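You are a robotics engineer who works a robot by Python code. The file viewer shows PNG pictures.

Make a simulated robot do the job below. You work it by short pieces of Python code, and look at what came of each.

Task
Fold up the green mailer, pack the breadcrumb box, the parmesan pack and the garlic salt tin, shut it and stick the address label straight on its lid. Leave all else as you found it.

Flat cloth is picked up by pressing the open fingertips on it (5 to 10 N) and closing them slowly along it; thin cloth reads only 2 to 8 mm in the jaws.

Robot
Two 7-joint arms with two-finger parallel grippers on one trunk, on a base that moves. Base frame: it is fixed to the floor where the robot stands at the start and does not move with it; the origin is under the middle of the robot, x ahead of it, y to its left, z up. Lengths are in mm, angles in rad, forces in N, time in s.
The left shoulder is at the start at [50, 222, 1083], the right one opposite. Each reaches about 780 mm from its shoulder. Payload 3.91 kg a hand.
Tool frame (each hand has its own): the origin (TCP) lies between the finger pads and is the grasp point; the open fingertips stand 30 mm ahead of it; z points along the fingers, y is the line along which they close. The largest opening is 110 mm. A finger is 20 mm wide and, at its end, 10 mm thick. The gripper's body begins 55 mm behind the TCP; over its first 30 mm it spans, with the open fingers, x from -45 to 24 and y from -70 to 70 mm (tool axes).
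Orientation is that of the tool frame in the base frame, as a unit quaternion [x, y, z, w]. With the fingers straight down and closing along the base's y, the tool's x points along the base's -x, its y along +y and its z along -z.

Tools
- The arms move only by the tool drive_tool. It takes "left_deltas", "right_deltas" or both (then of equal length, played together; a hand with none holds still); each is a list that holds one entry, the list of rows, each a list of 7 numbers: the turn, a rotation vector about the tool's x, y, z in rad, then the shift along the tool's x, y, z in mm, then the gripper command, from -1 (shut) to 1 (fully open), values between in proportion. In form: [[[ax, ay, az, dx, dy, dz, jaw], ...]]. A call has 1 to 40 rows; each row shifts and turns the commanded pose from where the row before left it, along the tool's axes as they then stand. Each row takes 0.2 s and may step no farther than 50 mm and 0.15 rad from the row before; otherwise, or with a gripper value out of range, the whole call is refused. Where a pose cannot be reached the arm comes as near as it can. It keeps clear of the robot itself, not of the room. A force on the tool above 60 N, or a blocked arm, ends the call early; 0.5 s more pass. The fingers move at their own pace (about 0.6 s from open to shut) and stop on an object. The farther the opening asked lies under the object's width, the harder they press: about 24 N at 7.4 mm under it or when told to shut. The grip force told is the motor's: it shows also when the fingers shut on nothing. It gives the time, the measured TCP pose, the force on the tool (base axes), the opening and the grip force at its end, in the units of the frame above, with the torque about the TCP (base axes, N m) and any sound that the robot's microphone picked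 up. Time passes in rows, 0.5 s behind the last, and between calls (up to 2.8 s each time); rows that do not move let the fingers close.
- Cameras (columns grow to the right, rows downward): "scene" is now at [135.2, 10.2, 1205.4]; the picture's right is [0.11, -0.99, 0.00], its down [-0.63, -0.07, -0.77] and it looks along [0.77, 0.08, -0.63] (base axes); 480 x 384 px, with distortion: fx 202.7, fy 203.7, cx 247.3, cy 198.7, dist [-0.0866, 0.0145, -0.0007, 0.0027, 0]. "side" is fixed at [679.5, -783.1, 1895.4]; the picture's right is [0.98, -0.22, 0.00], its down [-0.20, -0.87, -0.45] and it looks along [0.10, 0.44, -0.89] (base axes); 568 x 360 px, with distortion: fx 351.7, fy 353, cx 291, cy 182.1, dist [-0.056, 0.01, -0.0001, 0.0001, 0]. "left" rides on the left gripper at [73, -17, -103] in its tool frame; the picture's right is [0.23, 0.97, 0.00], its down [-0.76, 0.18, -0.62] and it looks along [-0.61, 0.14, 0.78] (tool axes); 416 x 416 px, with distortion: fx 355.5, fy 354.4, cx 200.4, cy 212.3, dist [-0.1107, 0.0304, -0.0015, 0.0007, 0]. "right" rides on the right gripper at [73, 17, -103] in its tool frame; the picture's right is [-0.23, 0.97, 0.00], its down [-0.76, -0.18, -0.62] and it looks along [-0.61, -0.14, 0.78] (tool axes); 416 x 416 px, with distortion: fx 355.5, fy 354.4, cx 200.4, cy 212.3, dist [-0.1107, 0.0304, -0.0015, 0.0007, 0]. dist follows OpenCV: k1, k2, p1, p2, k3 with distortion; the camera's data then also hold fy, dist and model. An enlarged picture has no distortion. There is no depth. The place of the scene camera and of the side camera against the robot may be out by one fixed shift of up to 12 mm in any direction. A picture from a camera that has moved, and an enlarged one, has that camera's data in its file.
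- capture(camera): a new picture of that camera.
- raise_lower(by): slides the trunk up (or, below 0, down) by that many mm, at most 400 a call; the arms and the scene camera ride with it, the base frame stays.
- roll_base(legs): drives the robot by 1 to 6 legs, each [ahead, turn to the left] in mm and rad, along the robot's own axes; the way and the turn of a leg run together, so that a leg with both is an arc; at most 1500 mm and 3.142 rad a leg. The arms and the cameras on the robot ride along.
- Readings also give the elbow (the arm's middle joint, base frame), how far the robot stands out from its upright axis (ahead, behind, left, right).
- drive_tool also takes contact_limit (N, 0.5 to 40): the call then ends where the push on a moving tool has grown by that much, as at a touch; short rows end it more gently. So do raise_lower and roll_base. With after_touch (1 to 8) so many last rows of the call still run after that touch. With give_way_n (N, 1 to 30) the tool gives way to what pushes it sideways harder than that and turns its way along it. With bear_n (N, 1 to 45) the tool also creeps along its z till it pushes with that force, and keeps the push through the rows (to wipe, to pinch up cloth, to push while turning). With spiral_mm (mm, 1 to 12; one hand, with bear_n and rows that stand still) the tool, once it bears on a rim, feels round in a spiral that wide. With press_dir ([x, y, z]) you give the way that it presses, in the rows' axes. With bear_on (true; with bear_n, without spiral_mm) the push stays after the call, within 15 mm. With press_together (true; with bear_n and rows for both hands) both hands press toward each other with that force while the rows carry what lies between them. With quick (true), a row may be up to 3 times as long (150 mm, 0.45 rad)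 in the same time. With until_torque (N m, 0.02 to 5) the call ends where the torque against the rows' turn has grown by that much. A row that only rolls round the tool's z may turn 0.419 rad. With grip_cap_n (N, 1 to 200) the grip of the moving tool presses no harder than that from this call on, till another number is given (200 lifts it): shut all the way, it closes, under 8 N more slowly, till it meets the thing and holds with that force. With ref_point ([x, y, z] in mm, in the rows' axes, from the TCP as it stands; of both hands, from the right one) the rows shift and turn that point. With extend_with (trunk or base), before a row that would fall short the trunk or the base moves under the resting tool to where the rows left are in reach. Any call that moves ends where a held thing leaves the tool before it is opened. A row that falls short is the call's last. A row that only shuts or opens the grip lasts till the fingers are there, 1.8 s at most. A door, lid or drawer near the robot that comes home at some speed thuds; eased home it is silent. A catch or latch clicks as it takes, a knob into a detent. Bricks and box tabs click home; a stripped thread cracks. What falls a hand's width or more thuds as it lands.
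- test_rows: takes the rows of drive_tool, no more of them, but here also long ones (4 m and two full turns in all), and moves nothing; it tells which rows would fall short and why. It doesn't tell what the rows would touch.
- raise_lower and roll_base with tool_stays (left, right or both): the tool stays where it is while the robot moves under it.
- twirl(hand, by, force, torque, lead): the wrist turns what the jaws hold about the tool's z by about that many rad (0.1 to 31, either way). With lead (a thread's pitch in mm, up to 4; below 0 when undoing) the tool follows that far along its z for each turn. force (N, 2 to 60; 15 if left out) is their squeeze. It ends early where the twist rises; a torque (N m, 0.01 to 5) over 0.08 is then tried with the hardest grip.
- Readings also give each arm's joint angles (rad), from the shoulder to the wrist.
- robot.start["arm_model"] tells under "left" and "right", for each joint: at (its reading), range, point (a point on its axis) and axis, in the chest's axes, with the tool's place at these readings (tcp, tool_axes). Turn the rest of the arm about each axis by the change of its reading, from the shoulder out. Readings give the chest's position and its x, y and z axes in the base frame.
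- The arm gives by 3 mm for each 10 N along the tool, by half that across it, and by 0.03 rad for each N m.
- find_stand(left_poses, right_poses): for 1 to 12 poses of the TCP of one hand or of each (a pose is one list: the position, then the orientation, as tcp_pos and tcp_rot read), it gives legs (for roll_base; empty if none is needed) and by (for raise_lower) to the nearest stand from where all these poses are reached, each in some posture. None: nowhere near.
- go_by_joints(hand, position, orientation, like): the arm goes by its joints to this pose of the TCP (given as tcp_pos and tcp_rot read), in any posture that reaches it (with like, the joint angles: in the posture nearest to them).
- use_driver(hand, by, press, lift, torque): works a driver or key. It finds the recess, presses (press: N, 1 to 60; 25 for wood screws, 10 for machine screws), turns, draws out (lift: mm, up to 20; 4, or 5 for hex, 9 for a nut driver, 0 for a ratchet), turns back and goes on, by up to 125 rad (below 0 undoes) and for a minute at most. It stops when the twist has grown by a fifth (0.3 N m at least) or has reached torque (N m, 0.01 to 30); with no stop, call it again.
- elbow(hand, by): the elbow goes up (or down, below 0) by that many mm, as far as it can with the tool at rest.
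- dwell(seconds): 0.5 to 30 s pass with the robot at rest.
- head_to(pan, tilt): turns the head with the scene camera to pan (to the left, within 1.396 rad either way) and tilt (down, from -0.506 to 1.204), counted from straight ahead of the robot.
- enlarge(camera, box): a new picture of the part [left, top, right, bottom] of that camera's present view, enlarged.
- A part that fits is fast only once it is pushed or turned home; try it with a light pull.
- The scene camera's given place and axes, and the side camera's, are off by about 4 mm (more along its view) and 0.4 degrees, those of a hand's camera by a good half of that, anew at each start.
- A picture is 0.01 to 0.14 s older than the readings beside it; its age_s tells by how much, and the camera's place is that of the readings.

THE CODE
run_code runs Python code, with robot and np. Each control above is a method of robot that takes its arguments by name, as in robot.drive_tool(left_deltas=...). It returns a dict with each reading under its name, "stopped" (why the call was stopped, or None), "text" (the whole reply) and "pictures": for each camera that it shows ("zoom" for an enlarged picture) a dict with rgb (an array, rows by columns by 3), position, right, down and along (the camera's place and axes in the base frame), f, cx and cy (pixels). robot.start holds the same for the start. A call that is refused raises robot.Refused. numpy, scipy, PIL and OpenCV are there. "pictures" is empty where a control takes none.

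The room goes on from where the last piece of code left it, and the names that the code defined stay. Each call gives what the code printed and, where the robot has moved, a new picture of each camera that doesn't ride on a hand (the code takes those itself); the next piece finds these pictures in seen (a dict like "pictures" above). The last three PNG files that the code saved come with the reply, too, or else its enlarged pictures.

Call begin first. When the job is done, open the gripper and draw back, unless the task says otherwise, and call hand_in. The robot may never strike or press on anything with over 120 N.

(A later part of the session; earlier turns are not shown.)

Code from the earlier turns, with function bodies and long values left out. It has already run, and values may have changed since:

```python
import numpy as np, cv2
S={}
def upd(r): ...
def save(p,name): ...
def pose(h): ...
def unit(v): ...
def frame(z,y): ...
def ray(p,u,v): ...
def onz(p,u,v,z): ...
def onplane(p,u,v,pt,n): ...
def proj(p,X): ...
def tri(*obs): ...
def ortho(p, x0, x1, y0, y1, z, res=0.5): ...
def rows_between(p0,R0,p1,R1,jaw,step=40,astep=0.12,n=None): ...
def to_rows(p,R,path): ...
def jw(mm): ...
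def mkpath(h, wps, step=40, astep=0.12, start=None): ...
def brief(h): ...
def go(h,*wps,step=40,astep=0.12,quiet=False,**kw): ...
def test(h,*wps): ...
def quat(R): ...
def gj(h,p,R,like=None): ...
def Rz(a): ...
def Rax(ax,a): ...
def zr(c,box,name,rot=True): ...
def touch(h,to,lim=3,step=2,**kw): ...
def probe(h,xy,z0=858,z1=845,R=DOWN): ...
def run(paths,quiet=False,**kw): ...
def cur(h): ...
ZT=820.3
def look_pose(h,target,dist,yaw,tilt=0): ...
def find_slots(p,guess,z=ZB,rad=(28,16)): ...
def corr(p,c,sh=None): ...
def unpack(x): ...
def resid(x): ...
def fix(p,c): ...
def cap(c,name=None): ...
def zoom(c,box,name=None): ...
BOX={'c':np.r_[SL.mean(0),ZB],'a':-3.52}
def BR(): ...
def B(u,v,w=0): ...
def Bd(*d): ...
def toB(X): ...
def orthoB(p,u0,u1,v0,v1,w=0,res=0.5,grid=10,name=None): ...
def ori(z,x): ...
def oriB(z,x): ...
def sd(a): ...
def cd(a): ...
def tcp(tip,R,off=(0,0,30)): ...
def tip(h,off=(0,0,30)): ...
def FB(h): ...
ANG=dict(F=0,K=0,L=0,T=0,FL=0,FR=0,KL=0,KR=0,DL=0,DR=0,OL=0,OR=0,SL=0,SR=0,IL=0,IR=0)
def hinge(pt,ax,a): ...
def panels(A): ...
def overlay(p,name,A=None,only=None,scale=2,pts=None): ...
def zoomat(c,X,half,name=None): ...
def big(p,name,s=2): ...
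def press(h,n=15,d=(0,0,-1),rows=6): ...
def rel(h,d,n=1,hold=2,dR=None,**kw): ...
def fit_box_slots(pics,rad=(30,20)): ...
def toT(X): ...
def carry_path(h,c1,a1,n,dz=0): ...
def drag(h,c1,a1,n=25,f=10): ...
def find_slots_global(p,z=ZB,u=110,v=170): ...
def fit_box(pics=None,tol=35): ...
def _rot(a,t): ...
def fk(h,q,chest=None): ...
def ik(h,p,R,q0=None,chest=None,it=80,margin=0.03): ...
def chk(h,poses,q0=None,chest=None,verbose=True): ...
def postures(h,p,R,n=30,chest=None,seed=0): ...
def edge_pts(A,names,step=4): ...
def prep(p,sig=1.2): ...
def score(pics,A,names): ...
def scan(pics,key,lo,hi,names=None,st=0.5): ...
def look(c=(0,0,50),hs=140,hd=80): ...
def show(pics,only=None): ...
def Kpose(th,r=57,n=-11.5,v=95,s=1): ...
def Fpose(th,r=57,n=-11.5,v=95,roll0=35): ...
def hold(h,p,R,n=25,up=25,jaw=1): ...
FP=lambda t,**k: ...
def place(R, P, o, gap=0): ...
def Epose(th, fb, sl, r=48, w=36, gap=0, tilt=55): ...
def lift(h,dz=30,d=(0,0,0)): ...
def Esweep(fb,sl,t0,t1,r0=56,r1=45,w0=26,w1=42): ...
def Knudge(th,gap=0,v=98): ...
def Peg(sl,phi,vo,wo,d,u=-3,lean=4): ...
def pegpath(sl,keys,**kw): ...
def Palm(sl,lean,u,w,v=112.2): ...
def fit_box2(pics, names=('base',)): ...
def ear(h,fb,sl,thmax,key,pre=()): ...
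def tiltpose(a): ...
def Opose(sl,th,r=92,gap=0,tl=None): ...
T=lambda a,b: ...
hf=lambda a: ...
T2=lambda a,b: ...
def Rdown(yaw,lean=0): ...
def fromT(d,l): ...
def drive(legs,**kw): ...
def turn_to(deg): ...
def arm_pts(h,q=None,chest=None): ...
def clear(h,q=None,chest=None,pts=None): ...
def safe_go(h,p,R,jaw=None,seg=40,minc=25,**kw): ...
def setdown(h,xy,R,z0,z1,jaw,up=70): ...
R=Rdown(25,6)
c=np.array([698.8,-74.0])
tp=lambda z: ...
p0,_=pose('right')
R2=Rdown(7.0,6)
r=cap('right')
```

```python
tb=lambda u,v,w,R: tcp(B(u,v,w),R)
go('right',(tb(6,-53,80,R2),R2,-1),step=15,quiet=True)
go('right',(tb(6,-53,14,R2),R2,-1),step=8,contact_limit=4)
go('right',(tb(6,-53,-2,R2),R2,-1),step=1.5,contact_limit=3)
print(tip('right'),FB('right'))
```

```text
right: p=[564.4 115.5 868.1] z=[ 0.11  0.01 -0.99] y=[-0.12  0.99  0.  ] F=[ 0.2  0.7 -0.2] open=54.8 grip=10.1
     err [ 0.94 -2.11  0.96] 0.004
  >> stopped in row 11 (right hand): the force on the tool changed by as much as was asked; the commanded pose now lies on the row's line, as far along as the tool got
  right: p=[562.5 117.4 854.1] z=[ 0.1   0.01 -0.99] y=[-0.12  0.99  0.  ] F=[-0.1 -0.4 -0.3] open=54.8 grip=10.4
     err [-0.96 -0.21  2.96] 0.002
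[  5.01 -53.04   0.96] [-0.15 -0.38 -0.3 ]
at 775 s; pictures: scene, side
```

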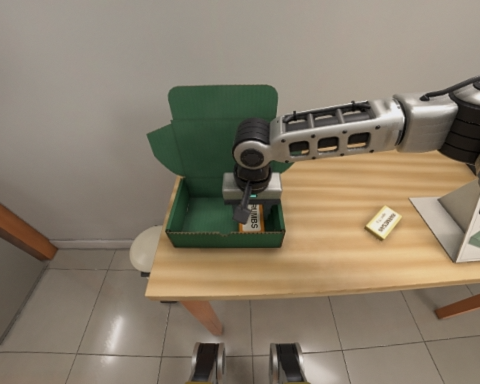

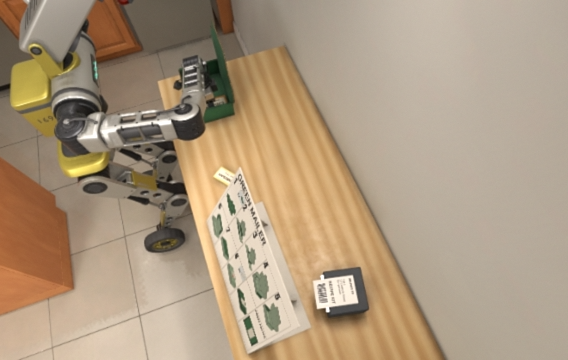

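```python
p,_=pose('right')
go('right',(p+[0,0,0.5],R2,jw(62),4))
go('right',(p+[0,0,25],R2,jw(62)),step=6,quiet=True)
go('right',(tb(0,-53,115,R2),R2,jw(62)),step=20)
r=cap('right'); big(r,'a.png',2)
R3=Rdown(-43.8,6)
c=np.array([580,-201.])
go('right',(tb(0,-220,125,R2),R2,jw(80)),(tcp(np.r_[c,ZT+100],R3),R3,jw(80)),step=30)
r=cap('right'); big(r,'b.png',2)
```

```text
right: p=[561.4 117.2 855.8] z=[ 0.1   0.01 -1.  ] y=[-0.12  0.99  0.  ] F=[ 0.3 -0.5 -0.2] open=62.1 grip=0.1
  right: p=[557.  115.3 966.9] z=[ 0.11  0.01 -0.99] y=[-0.12  0.99  0.  ] F=[-1.  -0.5  0. ] open=62.1 grip=0.0
  right: p=[ 574.8 -198.5  949.7] z=[ 0.08 -0.07 -0.99] y=[0.69 0.72 0.01] F=[0.2 0.3 0.2] open=79.9 grip=0.1
     err [-2.94  0.33 -0.44] 0.007
at 783 s; pictures: scene, side, a.png, b.png
```

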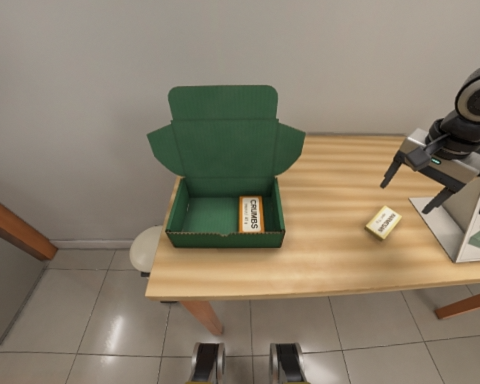

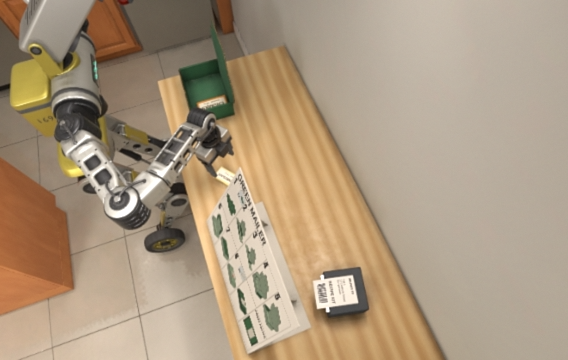

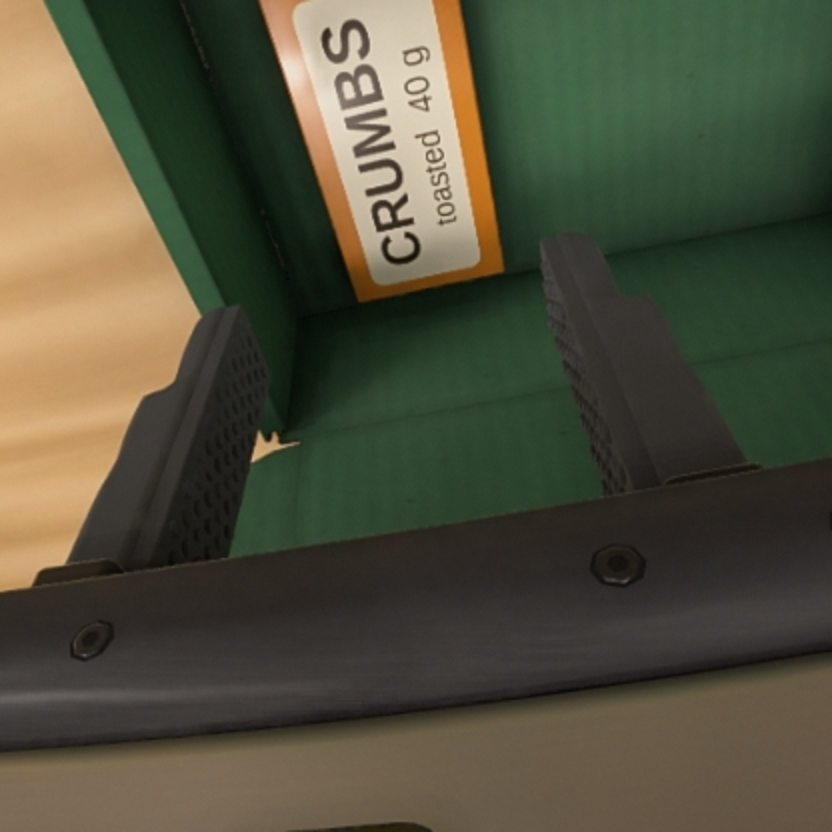

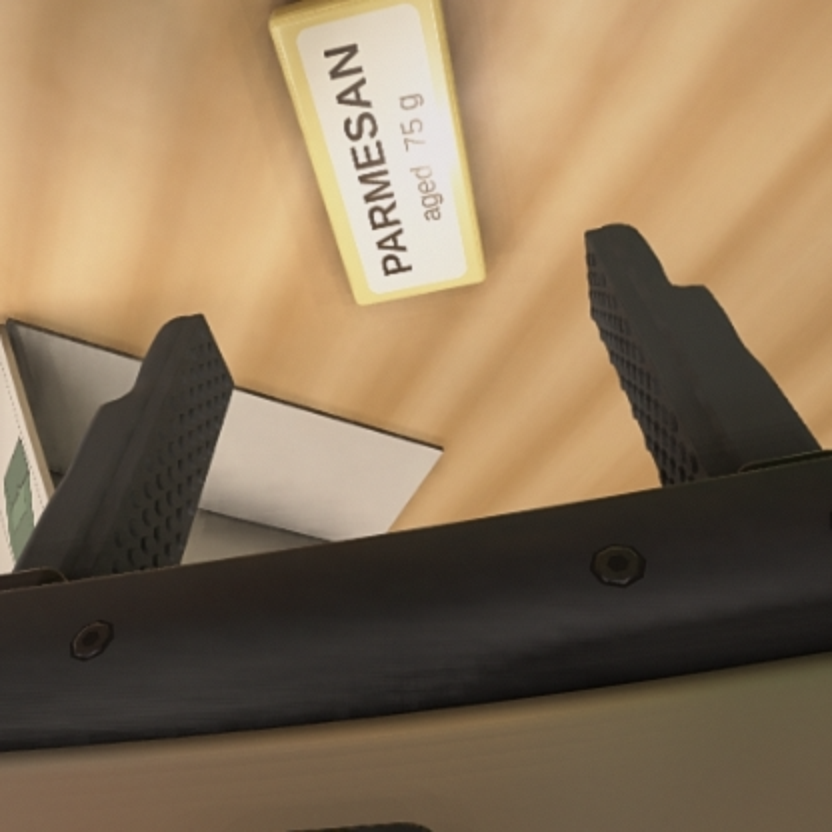

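```python
C=np.array([onz(r,px[0]/2-0.25,px[1]/2-0.25,ZT+14) for px in [(269,24),(437,-14),(486,281),(358,306)]])
print(C.round(1), C.mean(0))
d=(C[3]-C[0]); yaw=np.degrees(np.arctan2(d[1],d[0])); print(yaw, np.linalg.norm(d), np.linalg.norm(C[2]-C[3]))
e=d/np.linalg.norm(d); c=((C[2]+C[3])/2-d/2)[:2]; print(c)
print('clear',clear('right'))
```

```text
[[ 530.7 -187.4  834.3]
 [ 564.1 -154.8  834.3]
 [ 632.4 -222.1  834.3]
 [ 599.9 -255.1  834.3]] [ 581.76 -204.86  834.3 ]
-44.399451500196655 96.78863641603388 46.28326416922842
[ 581.55 -204.75]
clear (77, 42)
at 783 s; pictures: none, as the robot has not moved
```

```python
R3=Rdown(-44.4,6)
tp=lambda z: tcp(np.r_[c,z],R3)
go('right',(tp(ZT+24),R3,jw(70)),step=15,quiet=True); print(clear('right'))
go('right',(tp(ZT+3.3),R3,jw(70)),contact_limit=4,step=4)
go('right',(tp(ZT+3.3),R3,-1,6),grip_cap_n=12)
p0,_=pose('right'); print(p0,tip('right'))
go('right',(p0+[0,0,25],R3,-1),step=10)
r=cap('right'); big(r,'a.png',2)
```

```text
(64, 36)
  right: p=[ 579.8 -201.4  852.4] z=[ 0.07 -0.08 -0.99] y=[ 0.7   0.71 -0.  ] F=[-0.6  0.4  0.9] open=69.8 grip=0.0
  right: p=[ 578.9 -203.1  855.9] z=[ 0.07 -0.07 -0.99] y=[ 0.7   0.72 -0.  ] F=[ 0.3  0.  -0.3] open=47.5 grip=12.0
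     err [-0.41 -0.54  2.46] 0.003
[ 578.9 -203.1  855.9] [ -18.96 -375.65    2.76]
  right: p=[ 577.8 -203.4  881.2] z=[ 0.07 -0.07 -1.  ] y=[ 0.7   0.72 -0.  ] F=[-0.1  0.8  0.4] open=47.7 grip=11.9
at 788 s; pictures: scene, side, a.png
```

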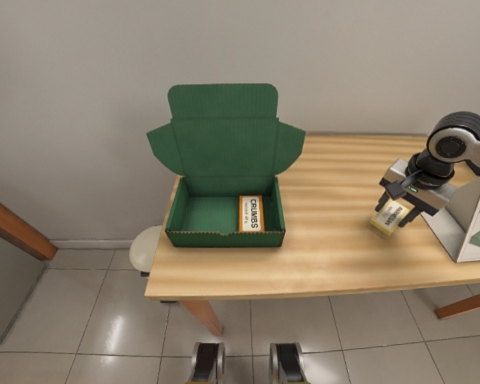

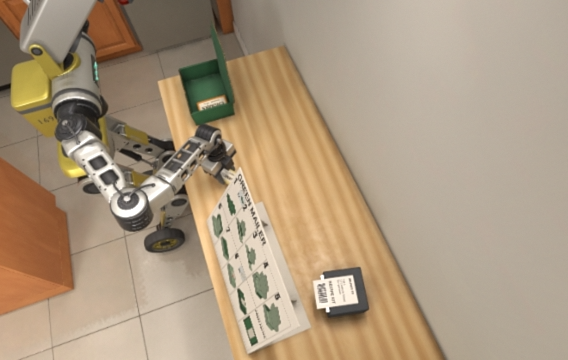

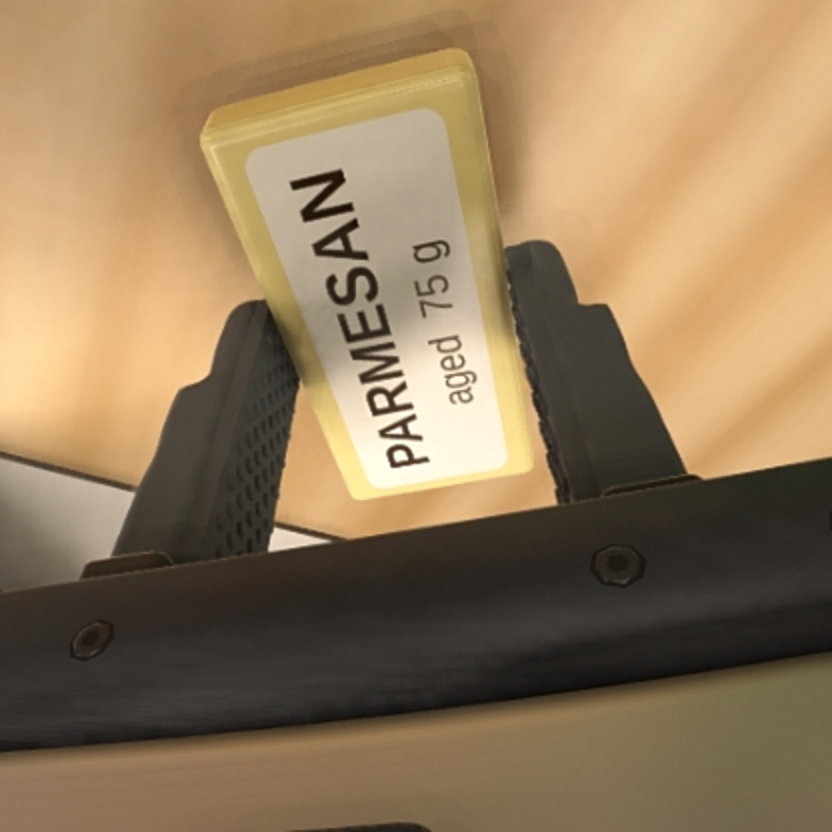

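```python
go('right',(p0+[-5,30,115],R3,-1),step=25,quiet=True)
go('right',(tb(0,-220,118,R2),R2,-1),(tb(4,15,118,R2),R2,-1),step=25)
go('right',(tb(6,15,80,R2),R2,-1),step=15,quiet=True)
go('right',(tb(6,15,26,R2),R2,-1),step=8,contact_limit=4)
r=cap('right'); big(r,'a.png',2); print(tip('right'))
```

```text
right: p=[553.1 187.8 972.5] z=[ 0.11  0.02 -0.99] y=[-0.12  0.99  0.  ] F=[-0.1 -0.2  0.1] open=47.7 grip=11.6
     err [-0.08  2.94  1.36] 0.006
  right: p=[555.3 185.3 879.6] z=[ 0.11  0.01 -0.99] y=[-0.13  0.99 -0.01] F=[ 0.5  0.1 -1. ] open=47.7 grip=11.9
[ 6.19 14.99 26.47]
at 798 s; pictures: scene, side, a.png
```

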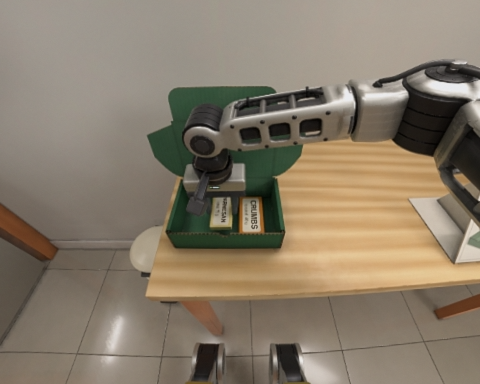

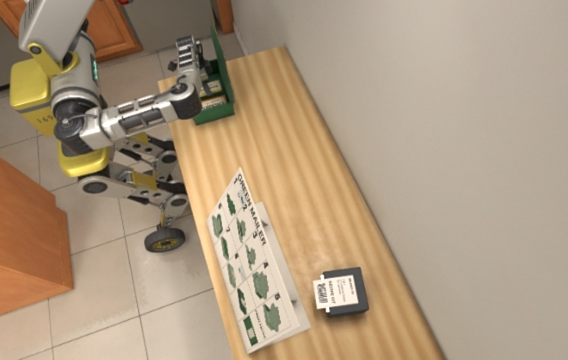

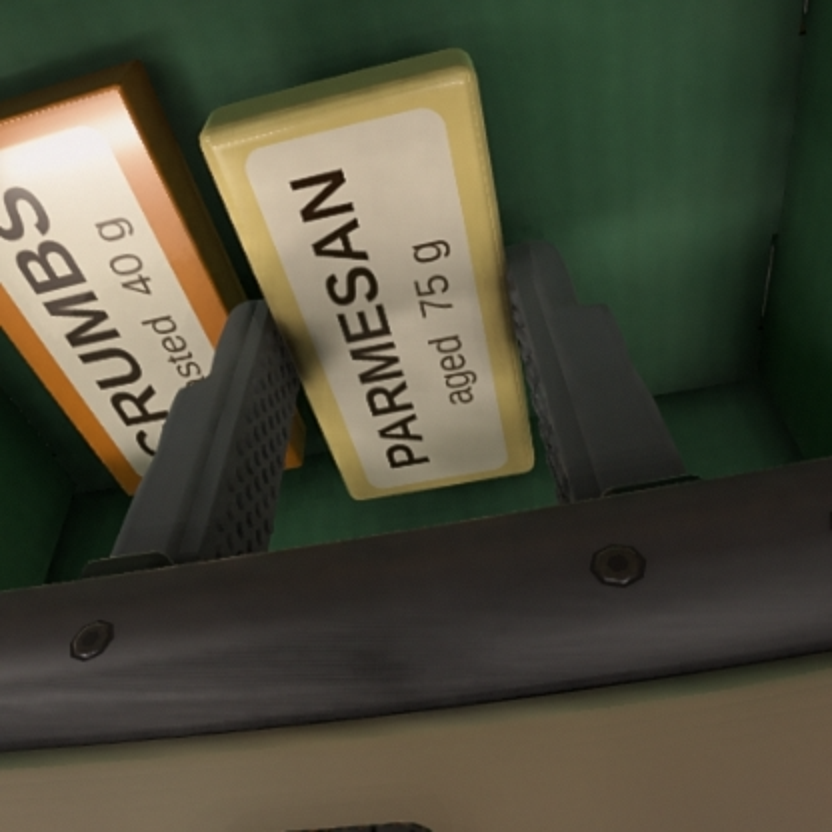

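```python
go('right',(tb(6,15,0,R2),R2,-1),step=1.5,contact_limit=3)
print(tip('right'),FB('right'))
p,_=pose('right')
go('right',(p+[0,0,0.5],R2,jw(54),4))
go('right',(p+[0,0,24],R2,jw(54)),step=6)
r=cap('right'); big(r,'a.png',2); print(tip('right'))
```

```text
>> stopped in row 17 (right hand): the force on the tool changed by as much as was asked; the commanded pose now lies on the row's line, as far along as the tool got
  right: p=[554.1 186.  856.4] z=[ 0.1   0.01 -0.99] y=[-0.13  0.99 -0.01] F=[ 0.4 -1.2  1.4] open=47.7 grip=11.4
     err [-1.07  0.9   3.26] 0.008
[ 5.02 15.84  3.26] [ 0.25 -1.24  1.4 ]
  right: p=[554.1 185.7 856.4] z=[ 0.1   0.01 -0.99] y=[-0.12  0.99  0.  ] F=[-0.1 -0.4 -0.5] open=53.5 grip=0.1
  right: p=[555.1 185.6 882. ] z=[ 0.1   0.02 -0.99] y=[-0.12  0.99  0.  ] F=[ 0.  -0.1 -0.1] open=53.5 grip=0.0
[ 5.92 15.62 28.86]
at 804 s; pictures: scene, side, a.png
```

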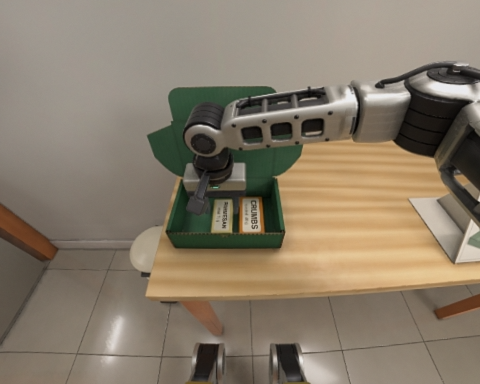

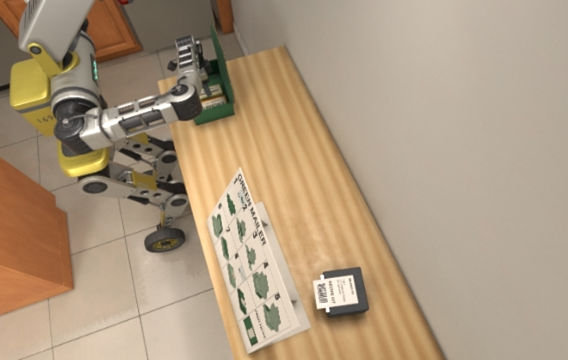

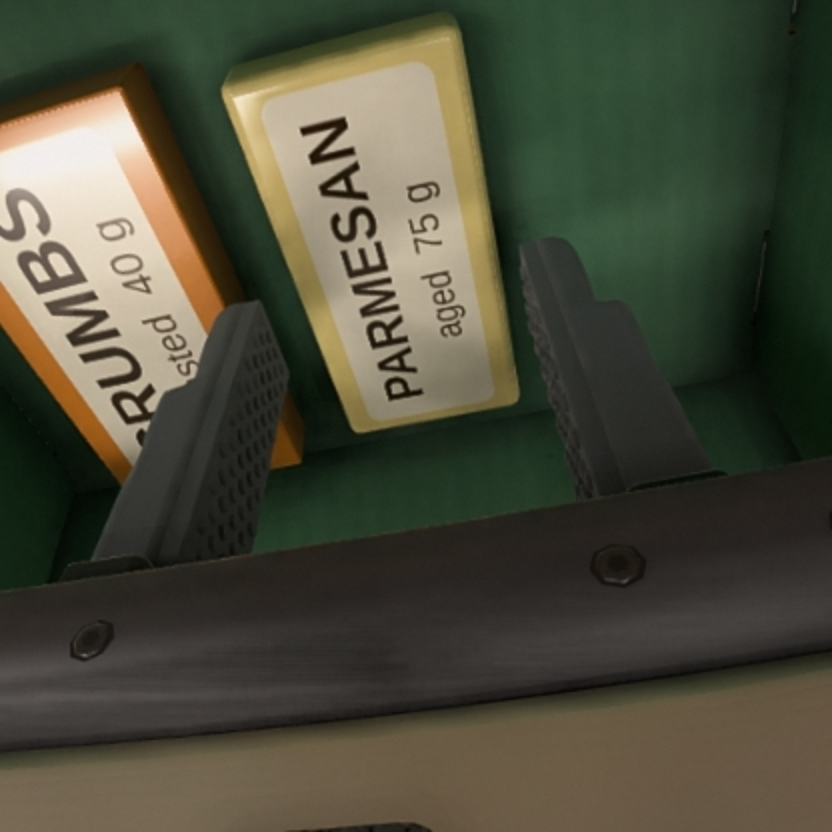

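```python
go('right',(tb(5,56,28,R2),R2,-1),step=10,quiet=True)
go('right',(tb(5,56,28,R2),R2,-1,2),(tb(5,56,5,R2),R2,-1),step=6,contact_limit=4)
go('right',(tb(5,35,5,R2),R2,-1),step=2,contact_limit=4); print(tip('right'))
go('right',(tb(5,42,7,R2),R2,-1),(tb(0,42,115,R2),R2,-1),step=15,quiet=True)
go('right',(tb(-20,-220,150,R2),R2,-1),step=30)
# left: candidates for tin placing
for yaw in (97,-83):
    Rt=Rdown(yaw,12)
    print(yaw); 
    chk('left',[(tcp(B(-10,58,115),Rt),Rt),(tcp(B(-10,58,3),Rt),Rt)])
p=zoomat('scene',B(0,0,20),90,'a.png')
```

```text
right: p=[547.8 226.  857.5] z=[ 0.1   0.01 -0.99] y=[-0.13  0.99  0.  ] F=[-0.3  0.2  0.2] open=0.0 grip=18.9
  right: p=[552.1 204.9 857.6] z=[ 0.1   0.01 -0.99] y=[-0.13  0.99  0.  ] F=[ 0.1 -0.5  0.6] open=0.0 grip=18.6
[ 5.23 35.09  4.45]
  right: p=[ 557.6  -53.  1003.2] z=[ 0.11  0.02 -0.99] y=[-0.13  0.99  0.01] F=[-0.2  0.5 -0.4] open=0.0 grip=18.9
97
[-1.12  2.54  1.21  1.99 -1.33  1.46 -0.27] err 43.3 0.091 elbow [ 388.  486. 1223.] wrist [ 516.  234. 1165.]
[-1.12  2.54  0.91  2.07 -1.48  1.13 -0.24] err 73.0 0.140 elbow [ 388.  489. 1217.] wrist [ 503.  262. 1080.]
-83
[ 1.94  0.75 -1.86  2.17 -1.53  1.21 -2.97] err 24.3 0.352 elbow [ 368.  519. 1195.] wrist [ 476.  255. 1148.]
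[ 2.09  0.36 -2.54  2.11 -1.71  0.49 -2.97] err 33.6 0.156 elbow [ 415.  428. 1245.] wrist [ 478.  251. 1026.]
at 814 s; pictures: scene, side, a.png
```

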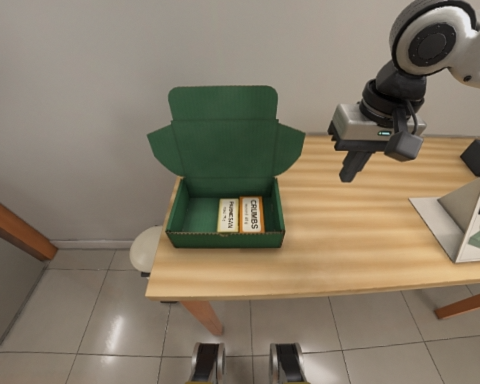

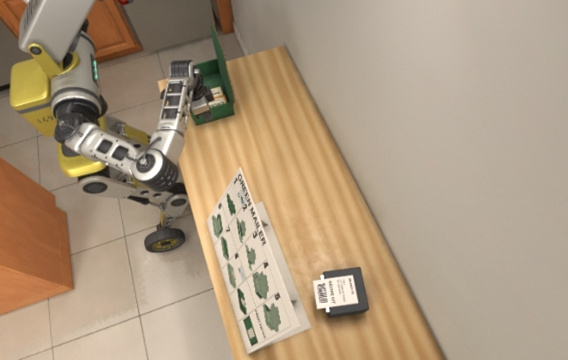

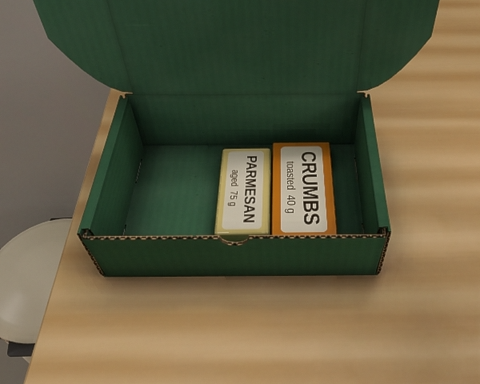

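```python
print(S['left_joints'] if 'left_joints' in S else [k for k in S])
for yaw in (52,60,67,77):
    Rt=Rdown(yaw,12)
    print(yaw)
    test('left',(tcp(B(-120,250,180),Rt),Rt,-1),(tcp(B(-14,60,120),Rt),Rt,-1),(tcp(B(-14,60,3),Rt),Rt,-1))
```

```text
['stopped', 't', 'left_tcp_pos', 'left_tcp_rot', 'left_wrist_force', 'left_wrist_torque', 'left_opening', 'left_finger_force', 'left_joint angles', 'left_elbow', 'right_tcp_pos', 'right_tcp_rot', 'right_wrist_force', 'right_wrist_torque', 'right_opening', 'right_finger_force', 'right_joint angles', 'right_elbow', 'trunk travel left (down, up)', 'robot x, y, heading', 'stands out', 'chest position', 'chest axes', 'head pan, tilt', "right joints allow a turn about the tool's z of", "left joints allow a turn about the tool's z of", 'stopped in row 10 (right hand)', 'stopped in row 11 (left hand)', 'left_mean force', 'right_mean force', 'stopped in row 11 (right hand)', 'stopped in row 8 (right hand)', 'left hand out of reach, approached as far as the arm can', 'left_still pressing with', 'stopped in row 13 (right hand)', 'stopped in row 10 (left hand)', 'right_still pressing with', 'stopped in row 7 (right hand)', 'stopped in row 3 (right hand)', 'cut short', 'stopped in row 25 (left hand)', 'heard', 'stopped in row 8 (left hand)', 'stopped in row 9 (left hand)', 'right hand out of reach, approached as far as the arm can', 'stopped in row 12 (left hand)', 'stopped in row 17 (right hand)']
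52
5 rows: every row is in reach
60
5 rows: every row is in reach
67
5 rows: every row is in reach
77
5 rows: every row is in reach
at 814 s; pictures: scene, side
```

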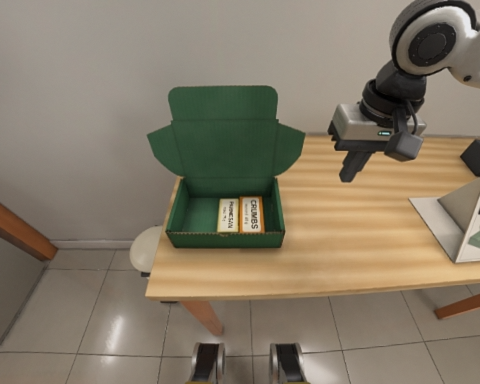

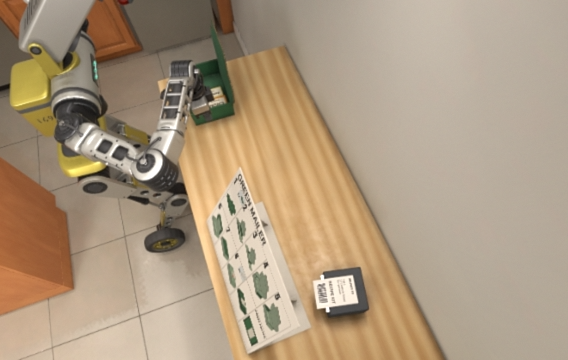

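```python
Rt=Rdown(70,12)
go('left',(tb(-120,250,180,Rt),Rt,-1),(tb(-25,60,125,Rt),Rt,-1),step=30)
go('left',(tb(-11,60,85,Rt),Rt,-1),step=10)
l=cap('left'); big(l,'a.png',2); print(tip('left'))
```

```text
left: p=[520.2 219.8 975.2] z=[ 0.07  0.19 -0.98] y=[-0.94  0.35 -0.  ] F=[ 0.2  0.3 -0.7] open=54.4 grip=14.1
     err [ 0.3  -0.71 -2.44] 0.006
  left: p=[534.  222.2 938.1] z=[ 0.07  0.2  -0.98] y=[-0.94  0.34 -0.  ] F=[ 0.3 -0.2 -0.1] open=54.4 grip=13.8
[-10.69  60.03  85.48]
at 820 s; pictures: scene, side, a.png
```

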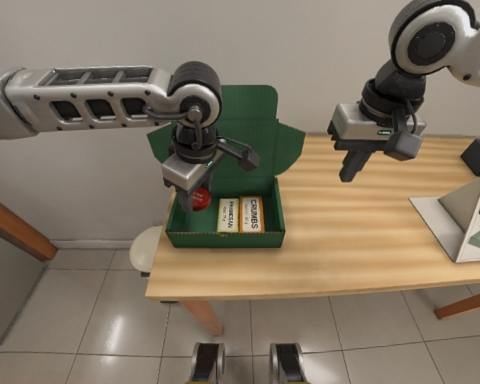

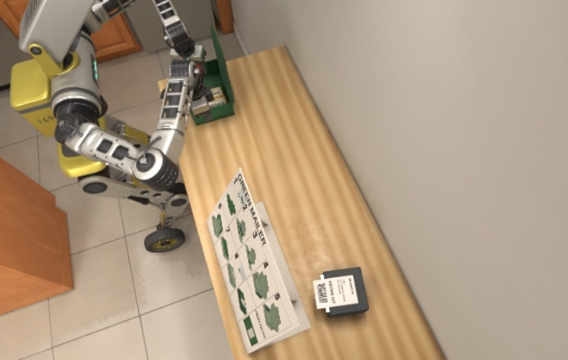

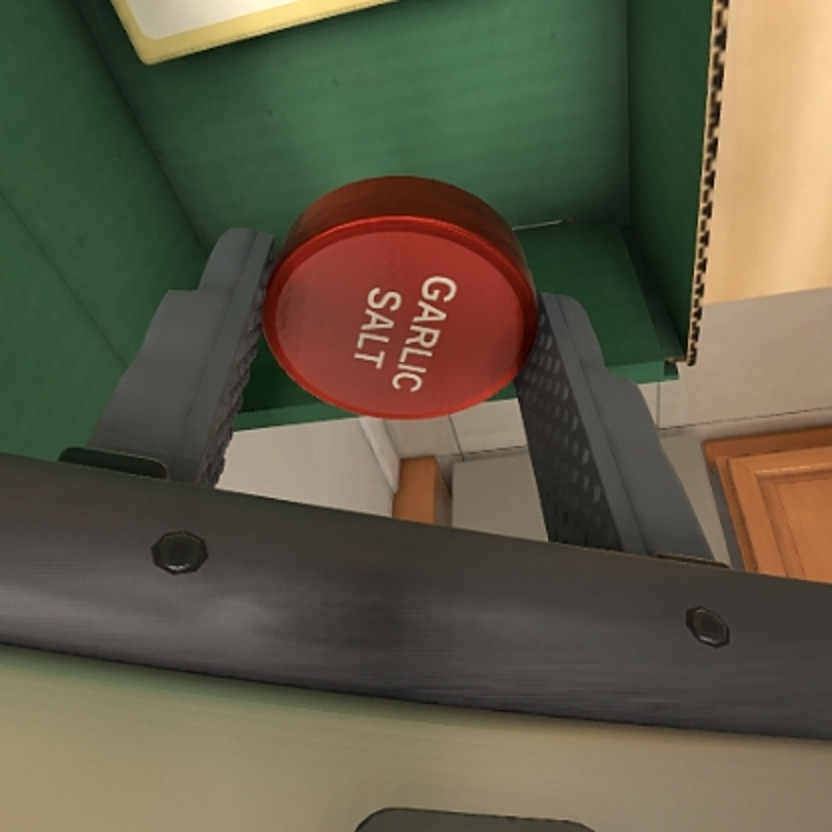

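```python
r_=go('left',(tb(-11,59,12,Rt),Rt,-1),step=6,contact_limit=4); print(tip('left'))
if not S['stopped']:
    go('left',(tb(-11,59,-1,Rt),Rt,-1),step=1.5,contact_limit=3)
print(tip('left'),FB('left'))
l=cap('left'); big(l,'a.png',2)
```

```text
left: p=[531.1 223.2 865.9] z=[ 0.07  0.2  -0.98] y=[-0.94  0.34  0.01] F=[ 0.3 -0.1  0. ] open=54.4 grip=14.6
     err [-2.81  1.98  1.26] 0.005
[-13.69  61.36  13.25]
  >> stopped in row 9 (left hand): the force on the tool changed by as much as was asked; the commanded pose now lies on the row's line, as far along as the tool got
  left: p=[533.4 220.2 856.8] z=[ 0.07  0.2  -0.98] y=[-0.94  0.34  0.01] F=[-0.1 -0.2  0.2] open=54.4 grip=14.1
     err [-0.51 -1.02  5.16] 0.005
[-11.77  58.11   4.15] [-0.12 -0.19  0.2 ]
at 826 s; pictures: scene, side, a.png
```

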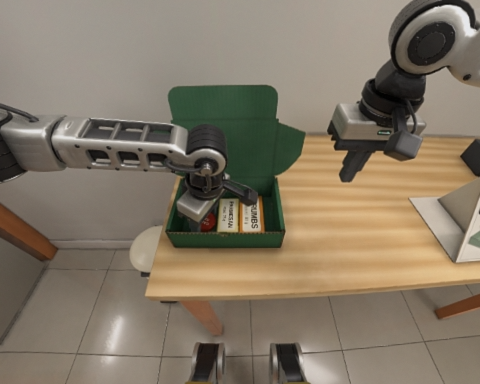

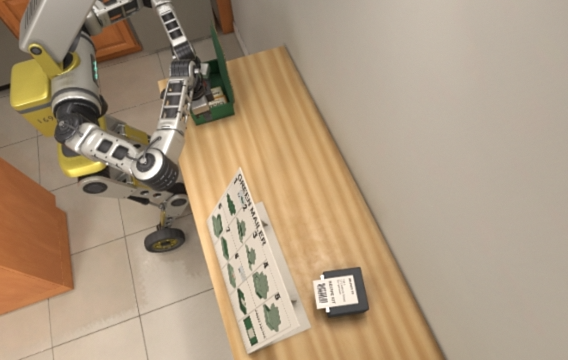

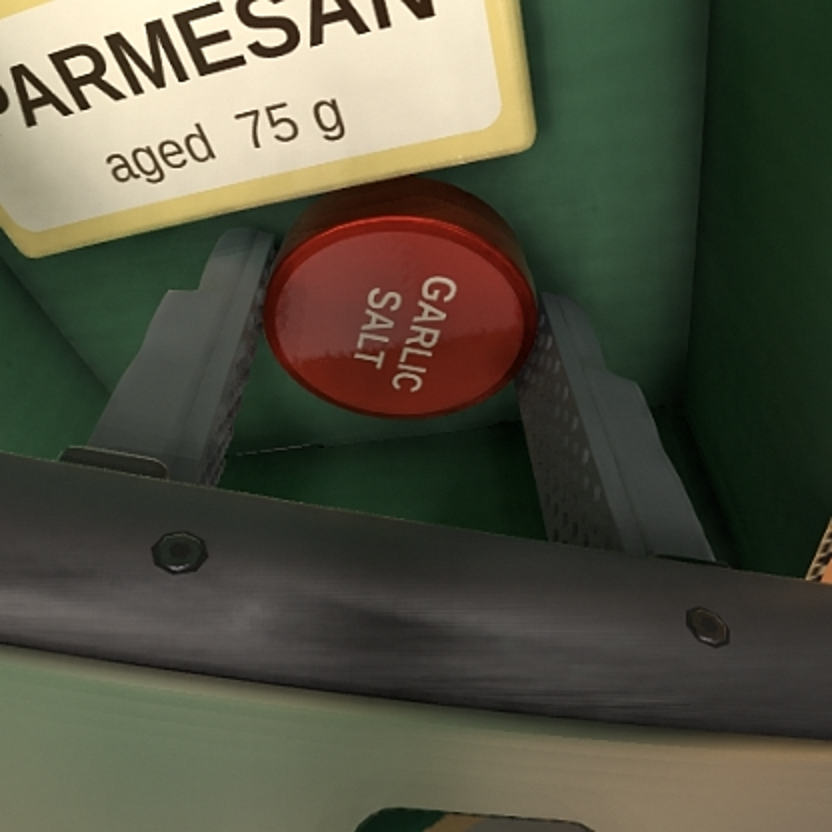

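```python
p,_=pose('left')
go('left',(p,Rt,jw(61),4))
go('left',(p+[0,0,24],Rt,jw(61)),step=6,quiet=True)
go('left',(tb(-15,59,110,Rt),Rt,jw(61)),step=15,quiet=True)
Rl=Rdown(20,12)
go('left',(tb(-90,230,170,Rl),Rl,jw(61)),step=30)
ps=look((20,0,100),190,170)
big(ps[0],'a.png',2); big(ps[1],'b.png',2)
```

```text
left: p=[533.  219.7 856.3] z=[ 0.08  0.2  -0.98] y=[-0.94  0.35 -0.  ] F=[-1.2  0.6  0.2] open=60.6 grip=0.2
  left: p=[ 431.8  386.7 1023.2] z=[ 0.2   0.07 -0.98] y=[-0.34  0.94  0.  ] F=[ 1.   0.2 -0.3] open=60.6 grip=0.1
at 832 s; pictures: scene, side, a.png, b.png
```

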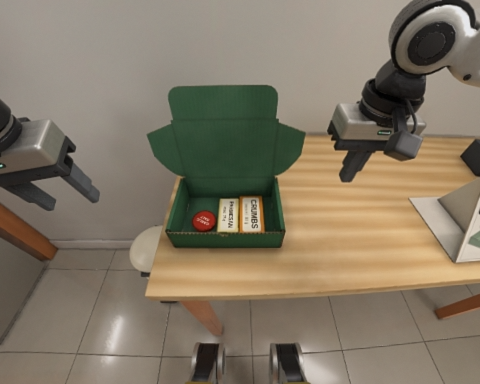

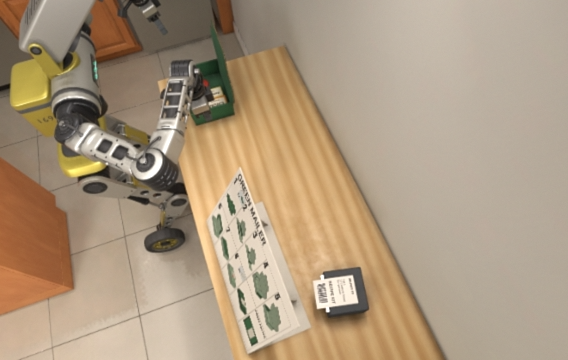

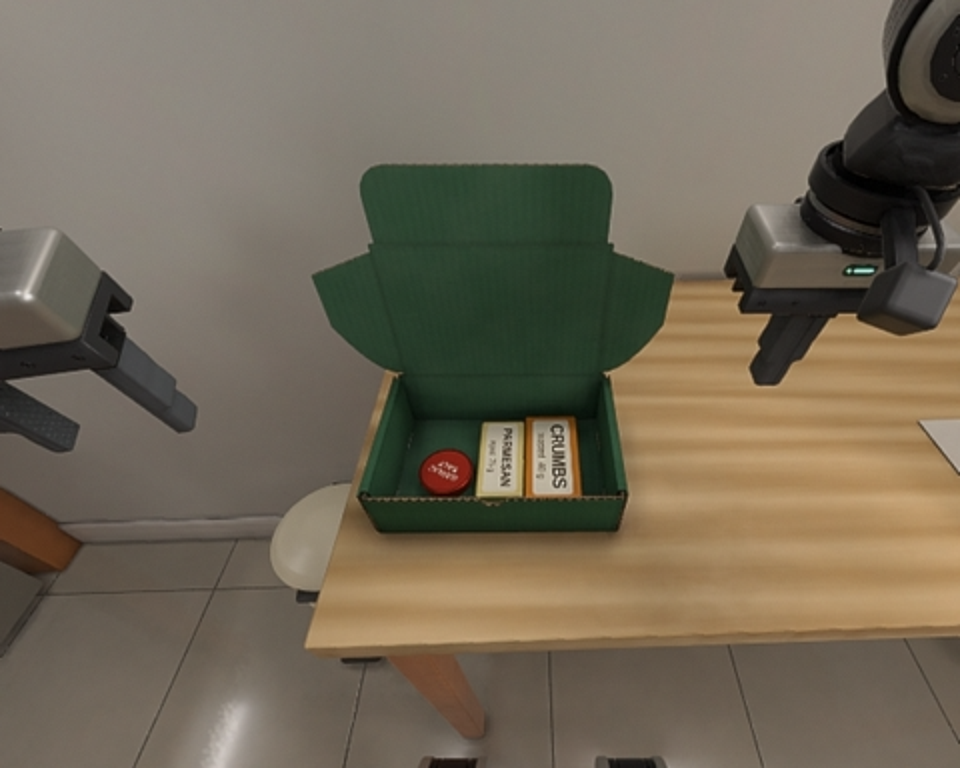

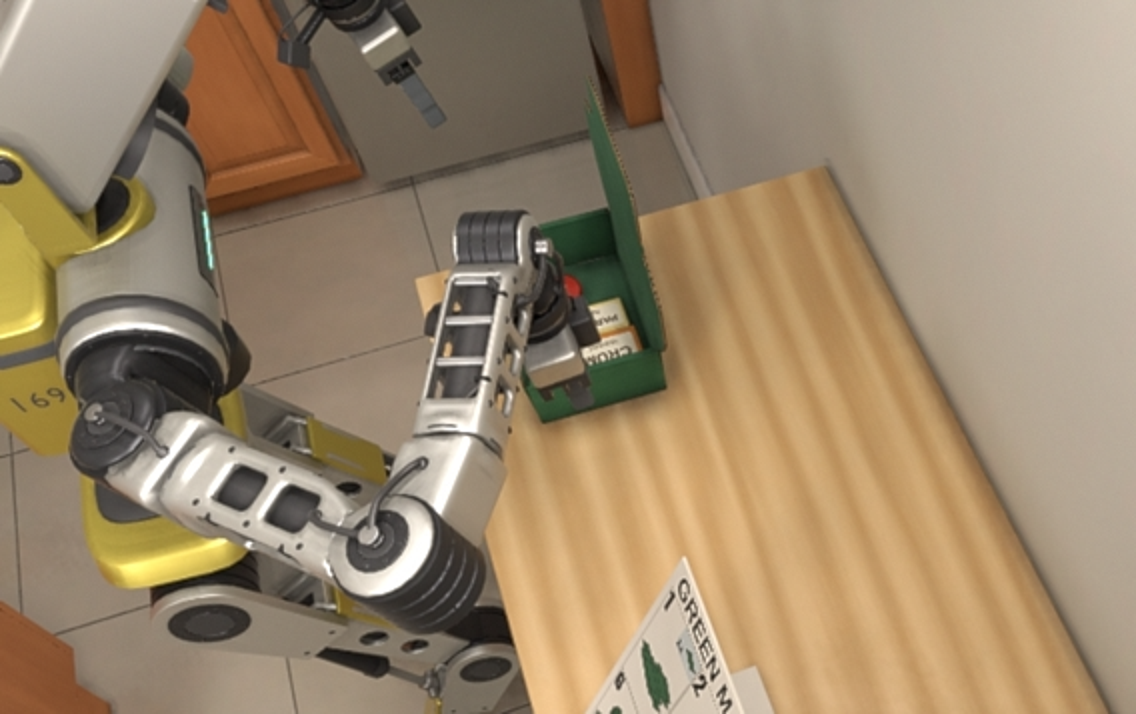

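```python
print(fit_box2(ps,['OL','OR','IL','IR'])); print(BOX)
P=panels(ANG); print(type(P), list(P.keys()) if hasattr(P,'keys') else len(P))
for k in ('L','T','DL','DR','K','F'):
    print(k); print(np.array(P[k]).round(1) if not isinstance(P[k],(tuple,dict)) else P[k])
```

```text
box [554.6  170.03 823.3 ] 6.936714898328723 0.547593568753374
None
{'c': array([554.6 , 170.03, 823.3 ]), 'a': np.float64(6.936714898328723)}
<class 'dict'> ['base', 'F', 'K', 'L', 'T', 'FL', 'KL', 'DL', 'OL', 'IL', 'FR', 'KR', 'DR', 'OR', 'IR']
L
[[  76.1 -104.    66.3]
 [  81.1 -104.   210.2]
 [  81.1  104.   210.2]
 [  76.1  104.    66.3]]
T
[[ 81.1 -99.5 210.2]
 [ 82.6 -99.5 252.6]
 [ 83.  -93.  265.6]
 [ 83.2 -80.  271.1]
 [ 83.2  80.  271.1]
 [ 83.   93.  265.6]
 [ 82.6  99.5 252.6]
 [ 81.1  99.5 210.2]]
DL
[[ 76.2 104.   68.8]
 [ 76.4 122.   74.8]
 [ 76.9 137.   89.7]
 [ 77.4 149.  104.7]
 [ 78.3 163.  129.7]
 [ 80.1 163.  182.7]
 [ 80.8 104.  202.7]]
DR
[[  76.2 -104.    68.8]
 [  76.4 -122.    74.8]
 [  76.9 -137.    89.7]
 [  77.4 -149.   104.7]
 [  78.3 -163.   129.7]
 [  80.1 -163.   182.7]
 [  80.8 -104.   202.7]]
K
[[  73.7 -112.    -1.5]
 [  76.1 -112.    66.3]
 [  76.1  112.    66.3]
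 [  73.7  112.    -1.5]]
F
[[ -73.7 -112.    -1.5]
 [ -80.2 -112.    65.5]
 [ -80.2  112.    65.5]
 [ -73.7  112.    -1.5]]
at 832 s; pictures: none, as the robot has not moved
```

```python
scan(ps,'K',82,94,names=['K','L','T','DL','DR'])
scan(ps,'L',-10,10,names=['L','T','DL','DR'])
scan(ps,'F',78,94,names=['F'])
print(ANG)
show(ps,only=['L','T','DL','DR','F','OL','OR'])
def lidframe():
    P=panels(ANG); h=np.array(P['L'][0]); h[1]=0; e=np.array(P['L'][1]-P['L'][0]); e/=np.linalg.norm(e)
    nrm=np.array([e[2],0,-e[0]])   # outward normal of lid
    return h,e,nrm
def Dpose(s,th,phi=30,up=1,r=20,a=78,back=0):
    h,e,no=lidframe(); t=np.radians(th); f=np.radians(phi)
    vv=np.array([0,s,0.]); d=np.cos(t)*vv-np.sin(t)*no
    z=-np.cos(f)*d-np.sin(f)*e; x=up*(np.cos(f)*e-np.sin(f)*d)
    R=oriB(z,x); tp=h+vv*104+e*a+d*r-z*back
    return tcp(B(*tp),R),R
print(S['chest position'],S['trunk travel left (down, up)'])
print(robot.start['arm_model']['left'])
```

```text
K = 88.0 score 0.557 
L = -0.5 score 0.623 next 0.393 at 6.0
F = 84.5 score 0.407 next 0.209 at 91.0
{'F': 84.5, 'K': 88.0, 'L': -0.5, 'T': 0, 'FL': 90, 'FR': 90, 'KL': 90, 'KR': 90, 'DL': 0, 'DR': 0, 'OL': 90, 'OR': 90, 'SL': 90, 'SR': 90, 'IL': 90, 'IR': 90}
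[149.8, 80.9, 1117.9] [-360.0, 123.0]
{'at': [1.64131, 0.39008, -1.28002, 1.30865, -1.58965, 1.89421, -2.21657], 'range': [[-1.15192, 2.96706], [-0.40143, 2.56563], [-2.56563, 2.56563], [0.03491, 2.51327], [-2.86234, 2.86234], [-2.00713, 2.00713], [-3.00197, 3.00197]], 'point': [[50.0, 157.8, 0.0], [50.0, 222.2, 0.0], [132.4, 256.2, 5.8], [331.4, 317.7, 25.6], [400.1, 259.8, 54.5], [511.8, 111.5, 116.8], [511.8, 111.6, 61.8]], 'axis': [[0.0, -1.0, 0.0], [-0.0704, 0.0, 0.9975], [-0.9226, -0.3803, -0.0651], [0.1762, -0.2651, -0.948], [-0.5706, 0.7572, -0.3178], [0.7986, 0.6018, 0.0], [0.0, 0.0, 1.0]], 'slides': [False, False, False, False, False, False, False], 'tcp': [511.8, 111.6, -73.2], 'tool_axes': [[-1.0, 0.0001, 0.0], [0.0001, 1.0, 0.0], [0.0, 0.0, -1.0]]}
at 832 s; pictures: a.png, b.png
```

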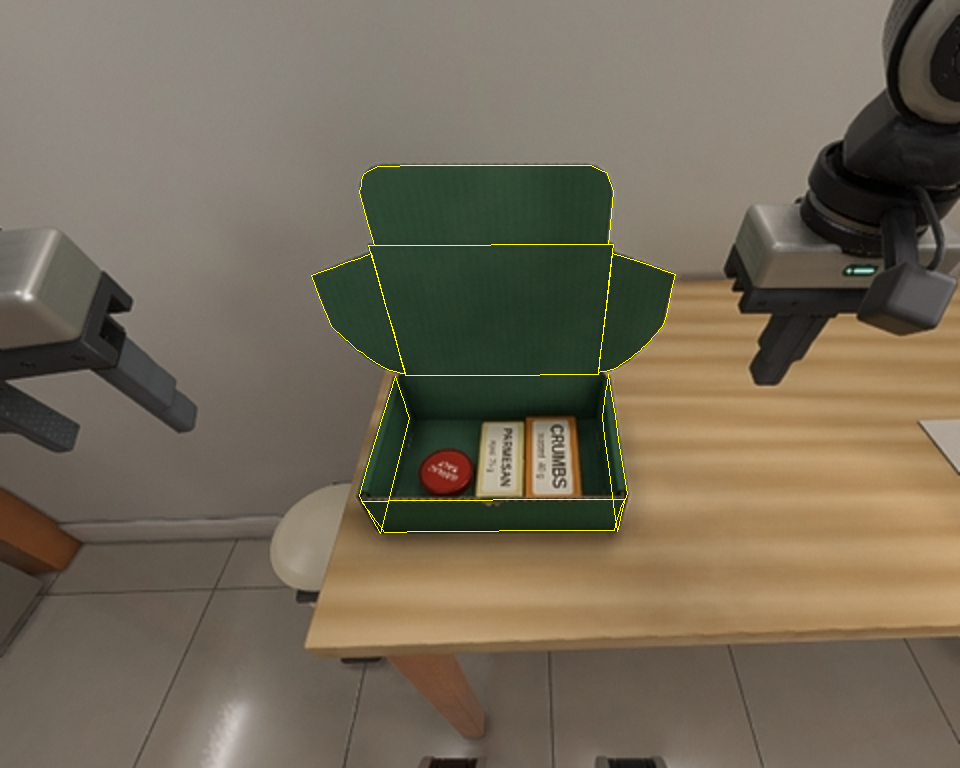

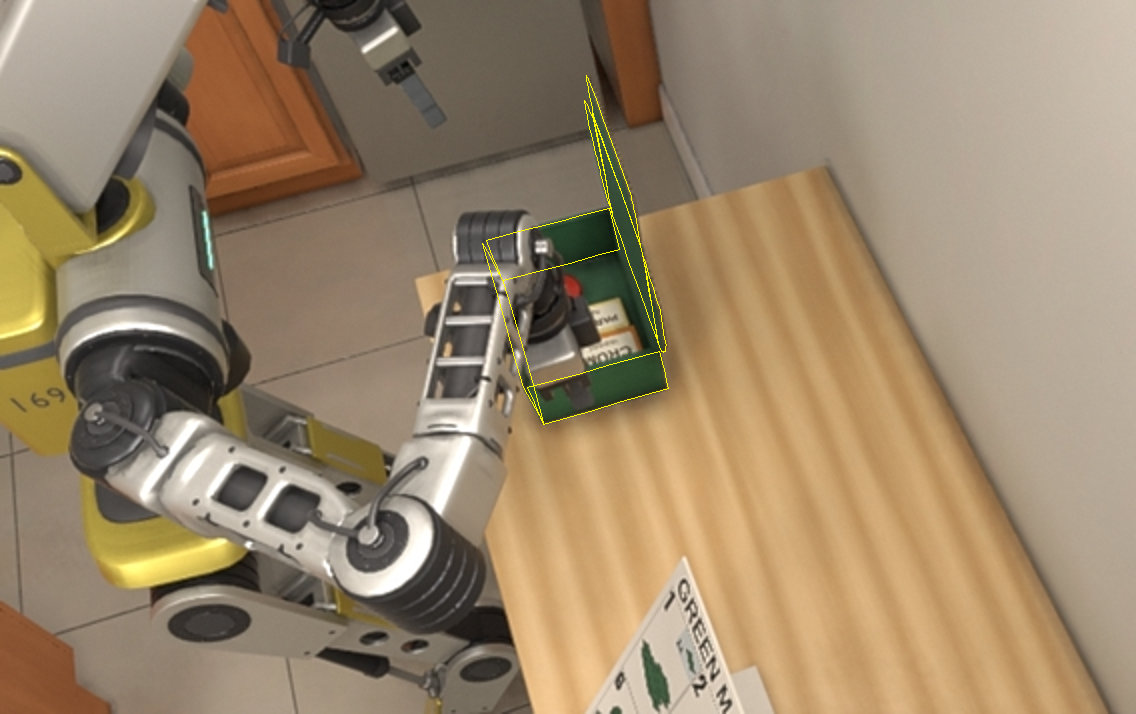

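```python
import io,contextlib
o=ik('left',*Dpose(1,0,30,1)); print(o)
o=postures('left',*Dpose(1,0,30,1),n=8); print(o)
print(fk('left',np.array(S['left_joint angles'])))
print(S['left_joint angles'],S['right_joint angles'])
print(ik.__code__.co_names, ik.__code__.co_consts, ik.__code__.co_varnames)
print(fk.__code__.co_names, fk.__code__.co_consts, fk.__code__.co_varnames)
```

```text
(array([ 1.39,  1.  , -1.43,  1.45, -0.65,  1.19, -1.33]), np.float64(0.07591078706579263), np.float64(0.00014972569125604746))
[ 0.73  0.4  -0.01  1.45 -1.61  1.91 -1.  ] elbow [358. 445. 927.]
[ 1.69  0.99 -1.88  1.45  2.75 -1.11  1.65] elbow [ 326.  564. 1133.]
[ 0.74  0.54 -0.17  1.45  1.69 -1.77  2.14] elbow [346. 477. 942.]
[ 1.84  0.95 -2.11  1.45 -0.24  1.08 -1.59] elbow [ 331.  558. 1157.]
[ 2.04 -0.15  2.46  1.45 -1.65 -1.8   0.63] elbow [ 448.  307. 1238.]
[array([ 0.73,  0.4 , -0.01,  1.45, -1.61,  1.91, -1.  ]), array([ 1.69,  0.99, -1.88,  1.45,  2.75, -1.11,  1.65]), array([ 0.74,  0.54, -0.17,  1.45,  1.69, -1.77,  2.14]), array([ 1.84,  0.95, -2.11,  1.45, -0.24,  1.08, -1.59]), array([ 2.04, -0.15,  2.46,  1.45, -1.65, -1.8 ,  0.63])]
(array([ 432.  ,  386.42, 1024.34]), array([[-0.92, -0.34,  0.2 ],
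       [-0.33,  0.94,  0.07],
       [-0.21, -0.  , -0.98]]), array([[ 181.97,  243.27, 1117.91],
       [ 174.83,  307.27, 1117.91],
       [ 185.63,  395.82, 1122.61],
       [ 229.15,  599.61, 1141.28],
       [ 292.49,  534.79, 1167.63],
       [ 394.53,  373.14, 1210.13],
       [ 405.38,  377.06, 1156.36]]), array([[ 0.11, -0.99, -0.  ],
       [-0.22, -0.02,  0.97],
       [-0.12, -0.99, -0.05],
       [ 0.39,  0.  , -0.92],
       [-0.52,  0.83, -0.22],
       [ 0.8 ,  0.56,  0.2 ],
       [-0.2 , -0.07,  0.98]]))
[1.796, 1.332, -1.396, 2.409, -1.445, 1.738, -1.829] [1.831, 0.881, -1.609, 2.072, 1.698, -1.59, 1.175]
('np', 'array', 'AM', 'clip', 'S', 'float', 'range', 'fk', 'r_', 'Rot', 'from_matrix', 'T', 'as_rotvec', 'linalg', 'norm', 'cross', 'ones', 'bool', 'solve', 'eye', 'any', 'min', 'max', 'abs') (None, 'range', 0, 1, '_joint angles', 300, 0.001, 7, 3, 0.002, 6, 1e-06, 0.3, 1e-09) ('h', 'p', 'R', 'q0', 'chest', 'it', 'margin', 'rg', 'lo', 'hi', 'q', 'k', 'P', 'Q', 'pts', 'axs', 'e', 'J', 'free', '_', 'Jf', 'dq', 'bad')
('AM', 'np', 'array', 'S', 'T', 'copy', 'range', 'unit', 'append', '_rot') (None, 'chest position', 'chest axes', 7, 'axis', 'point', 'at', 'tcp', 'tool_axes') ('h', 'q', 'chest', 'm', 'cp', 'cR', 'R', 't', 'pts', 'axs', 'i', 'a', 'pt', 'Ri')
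at 832 s; pictures: none, as the robot has not moved
```

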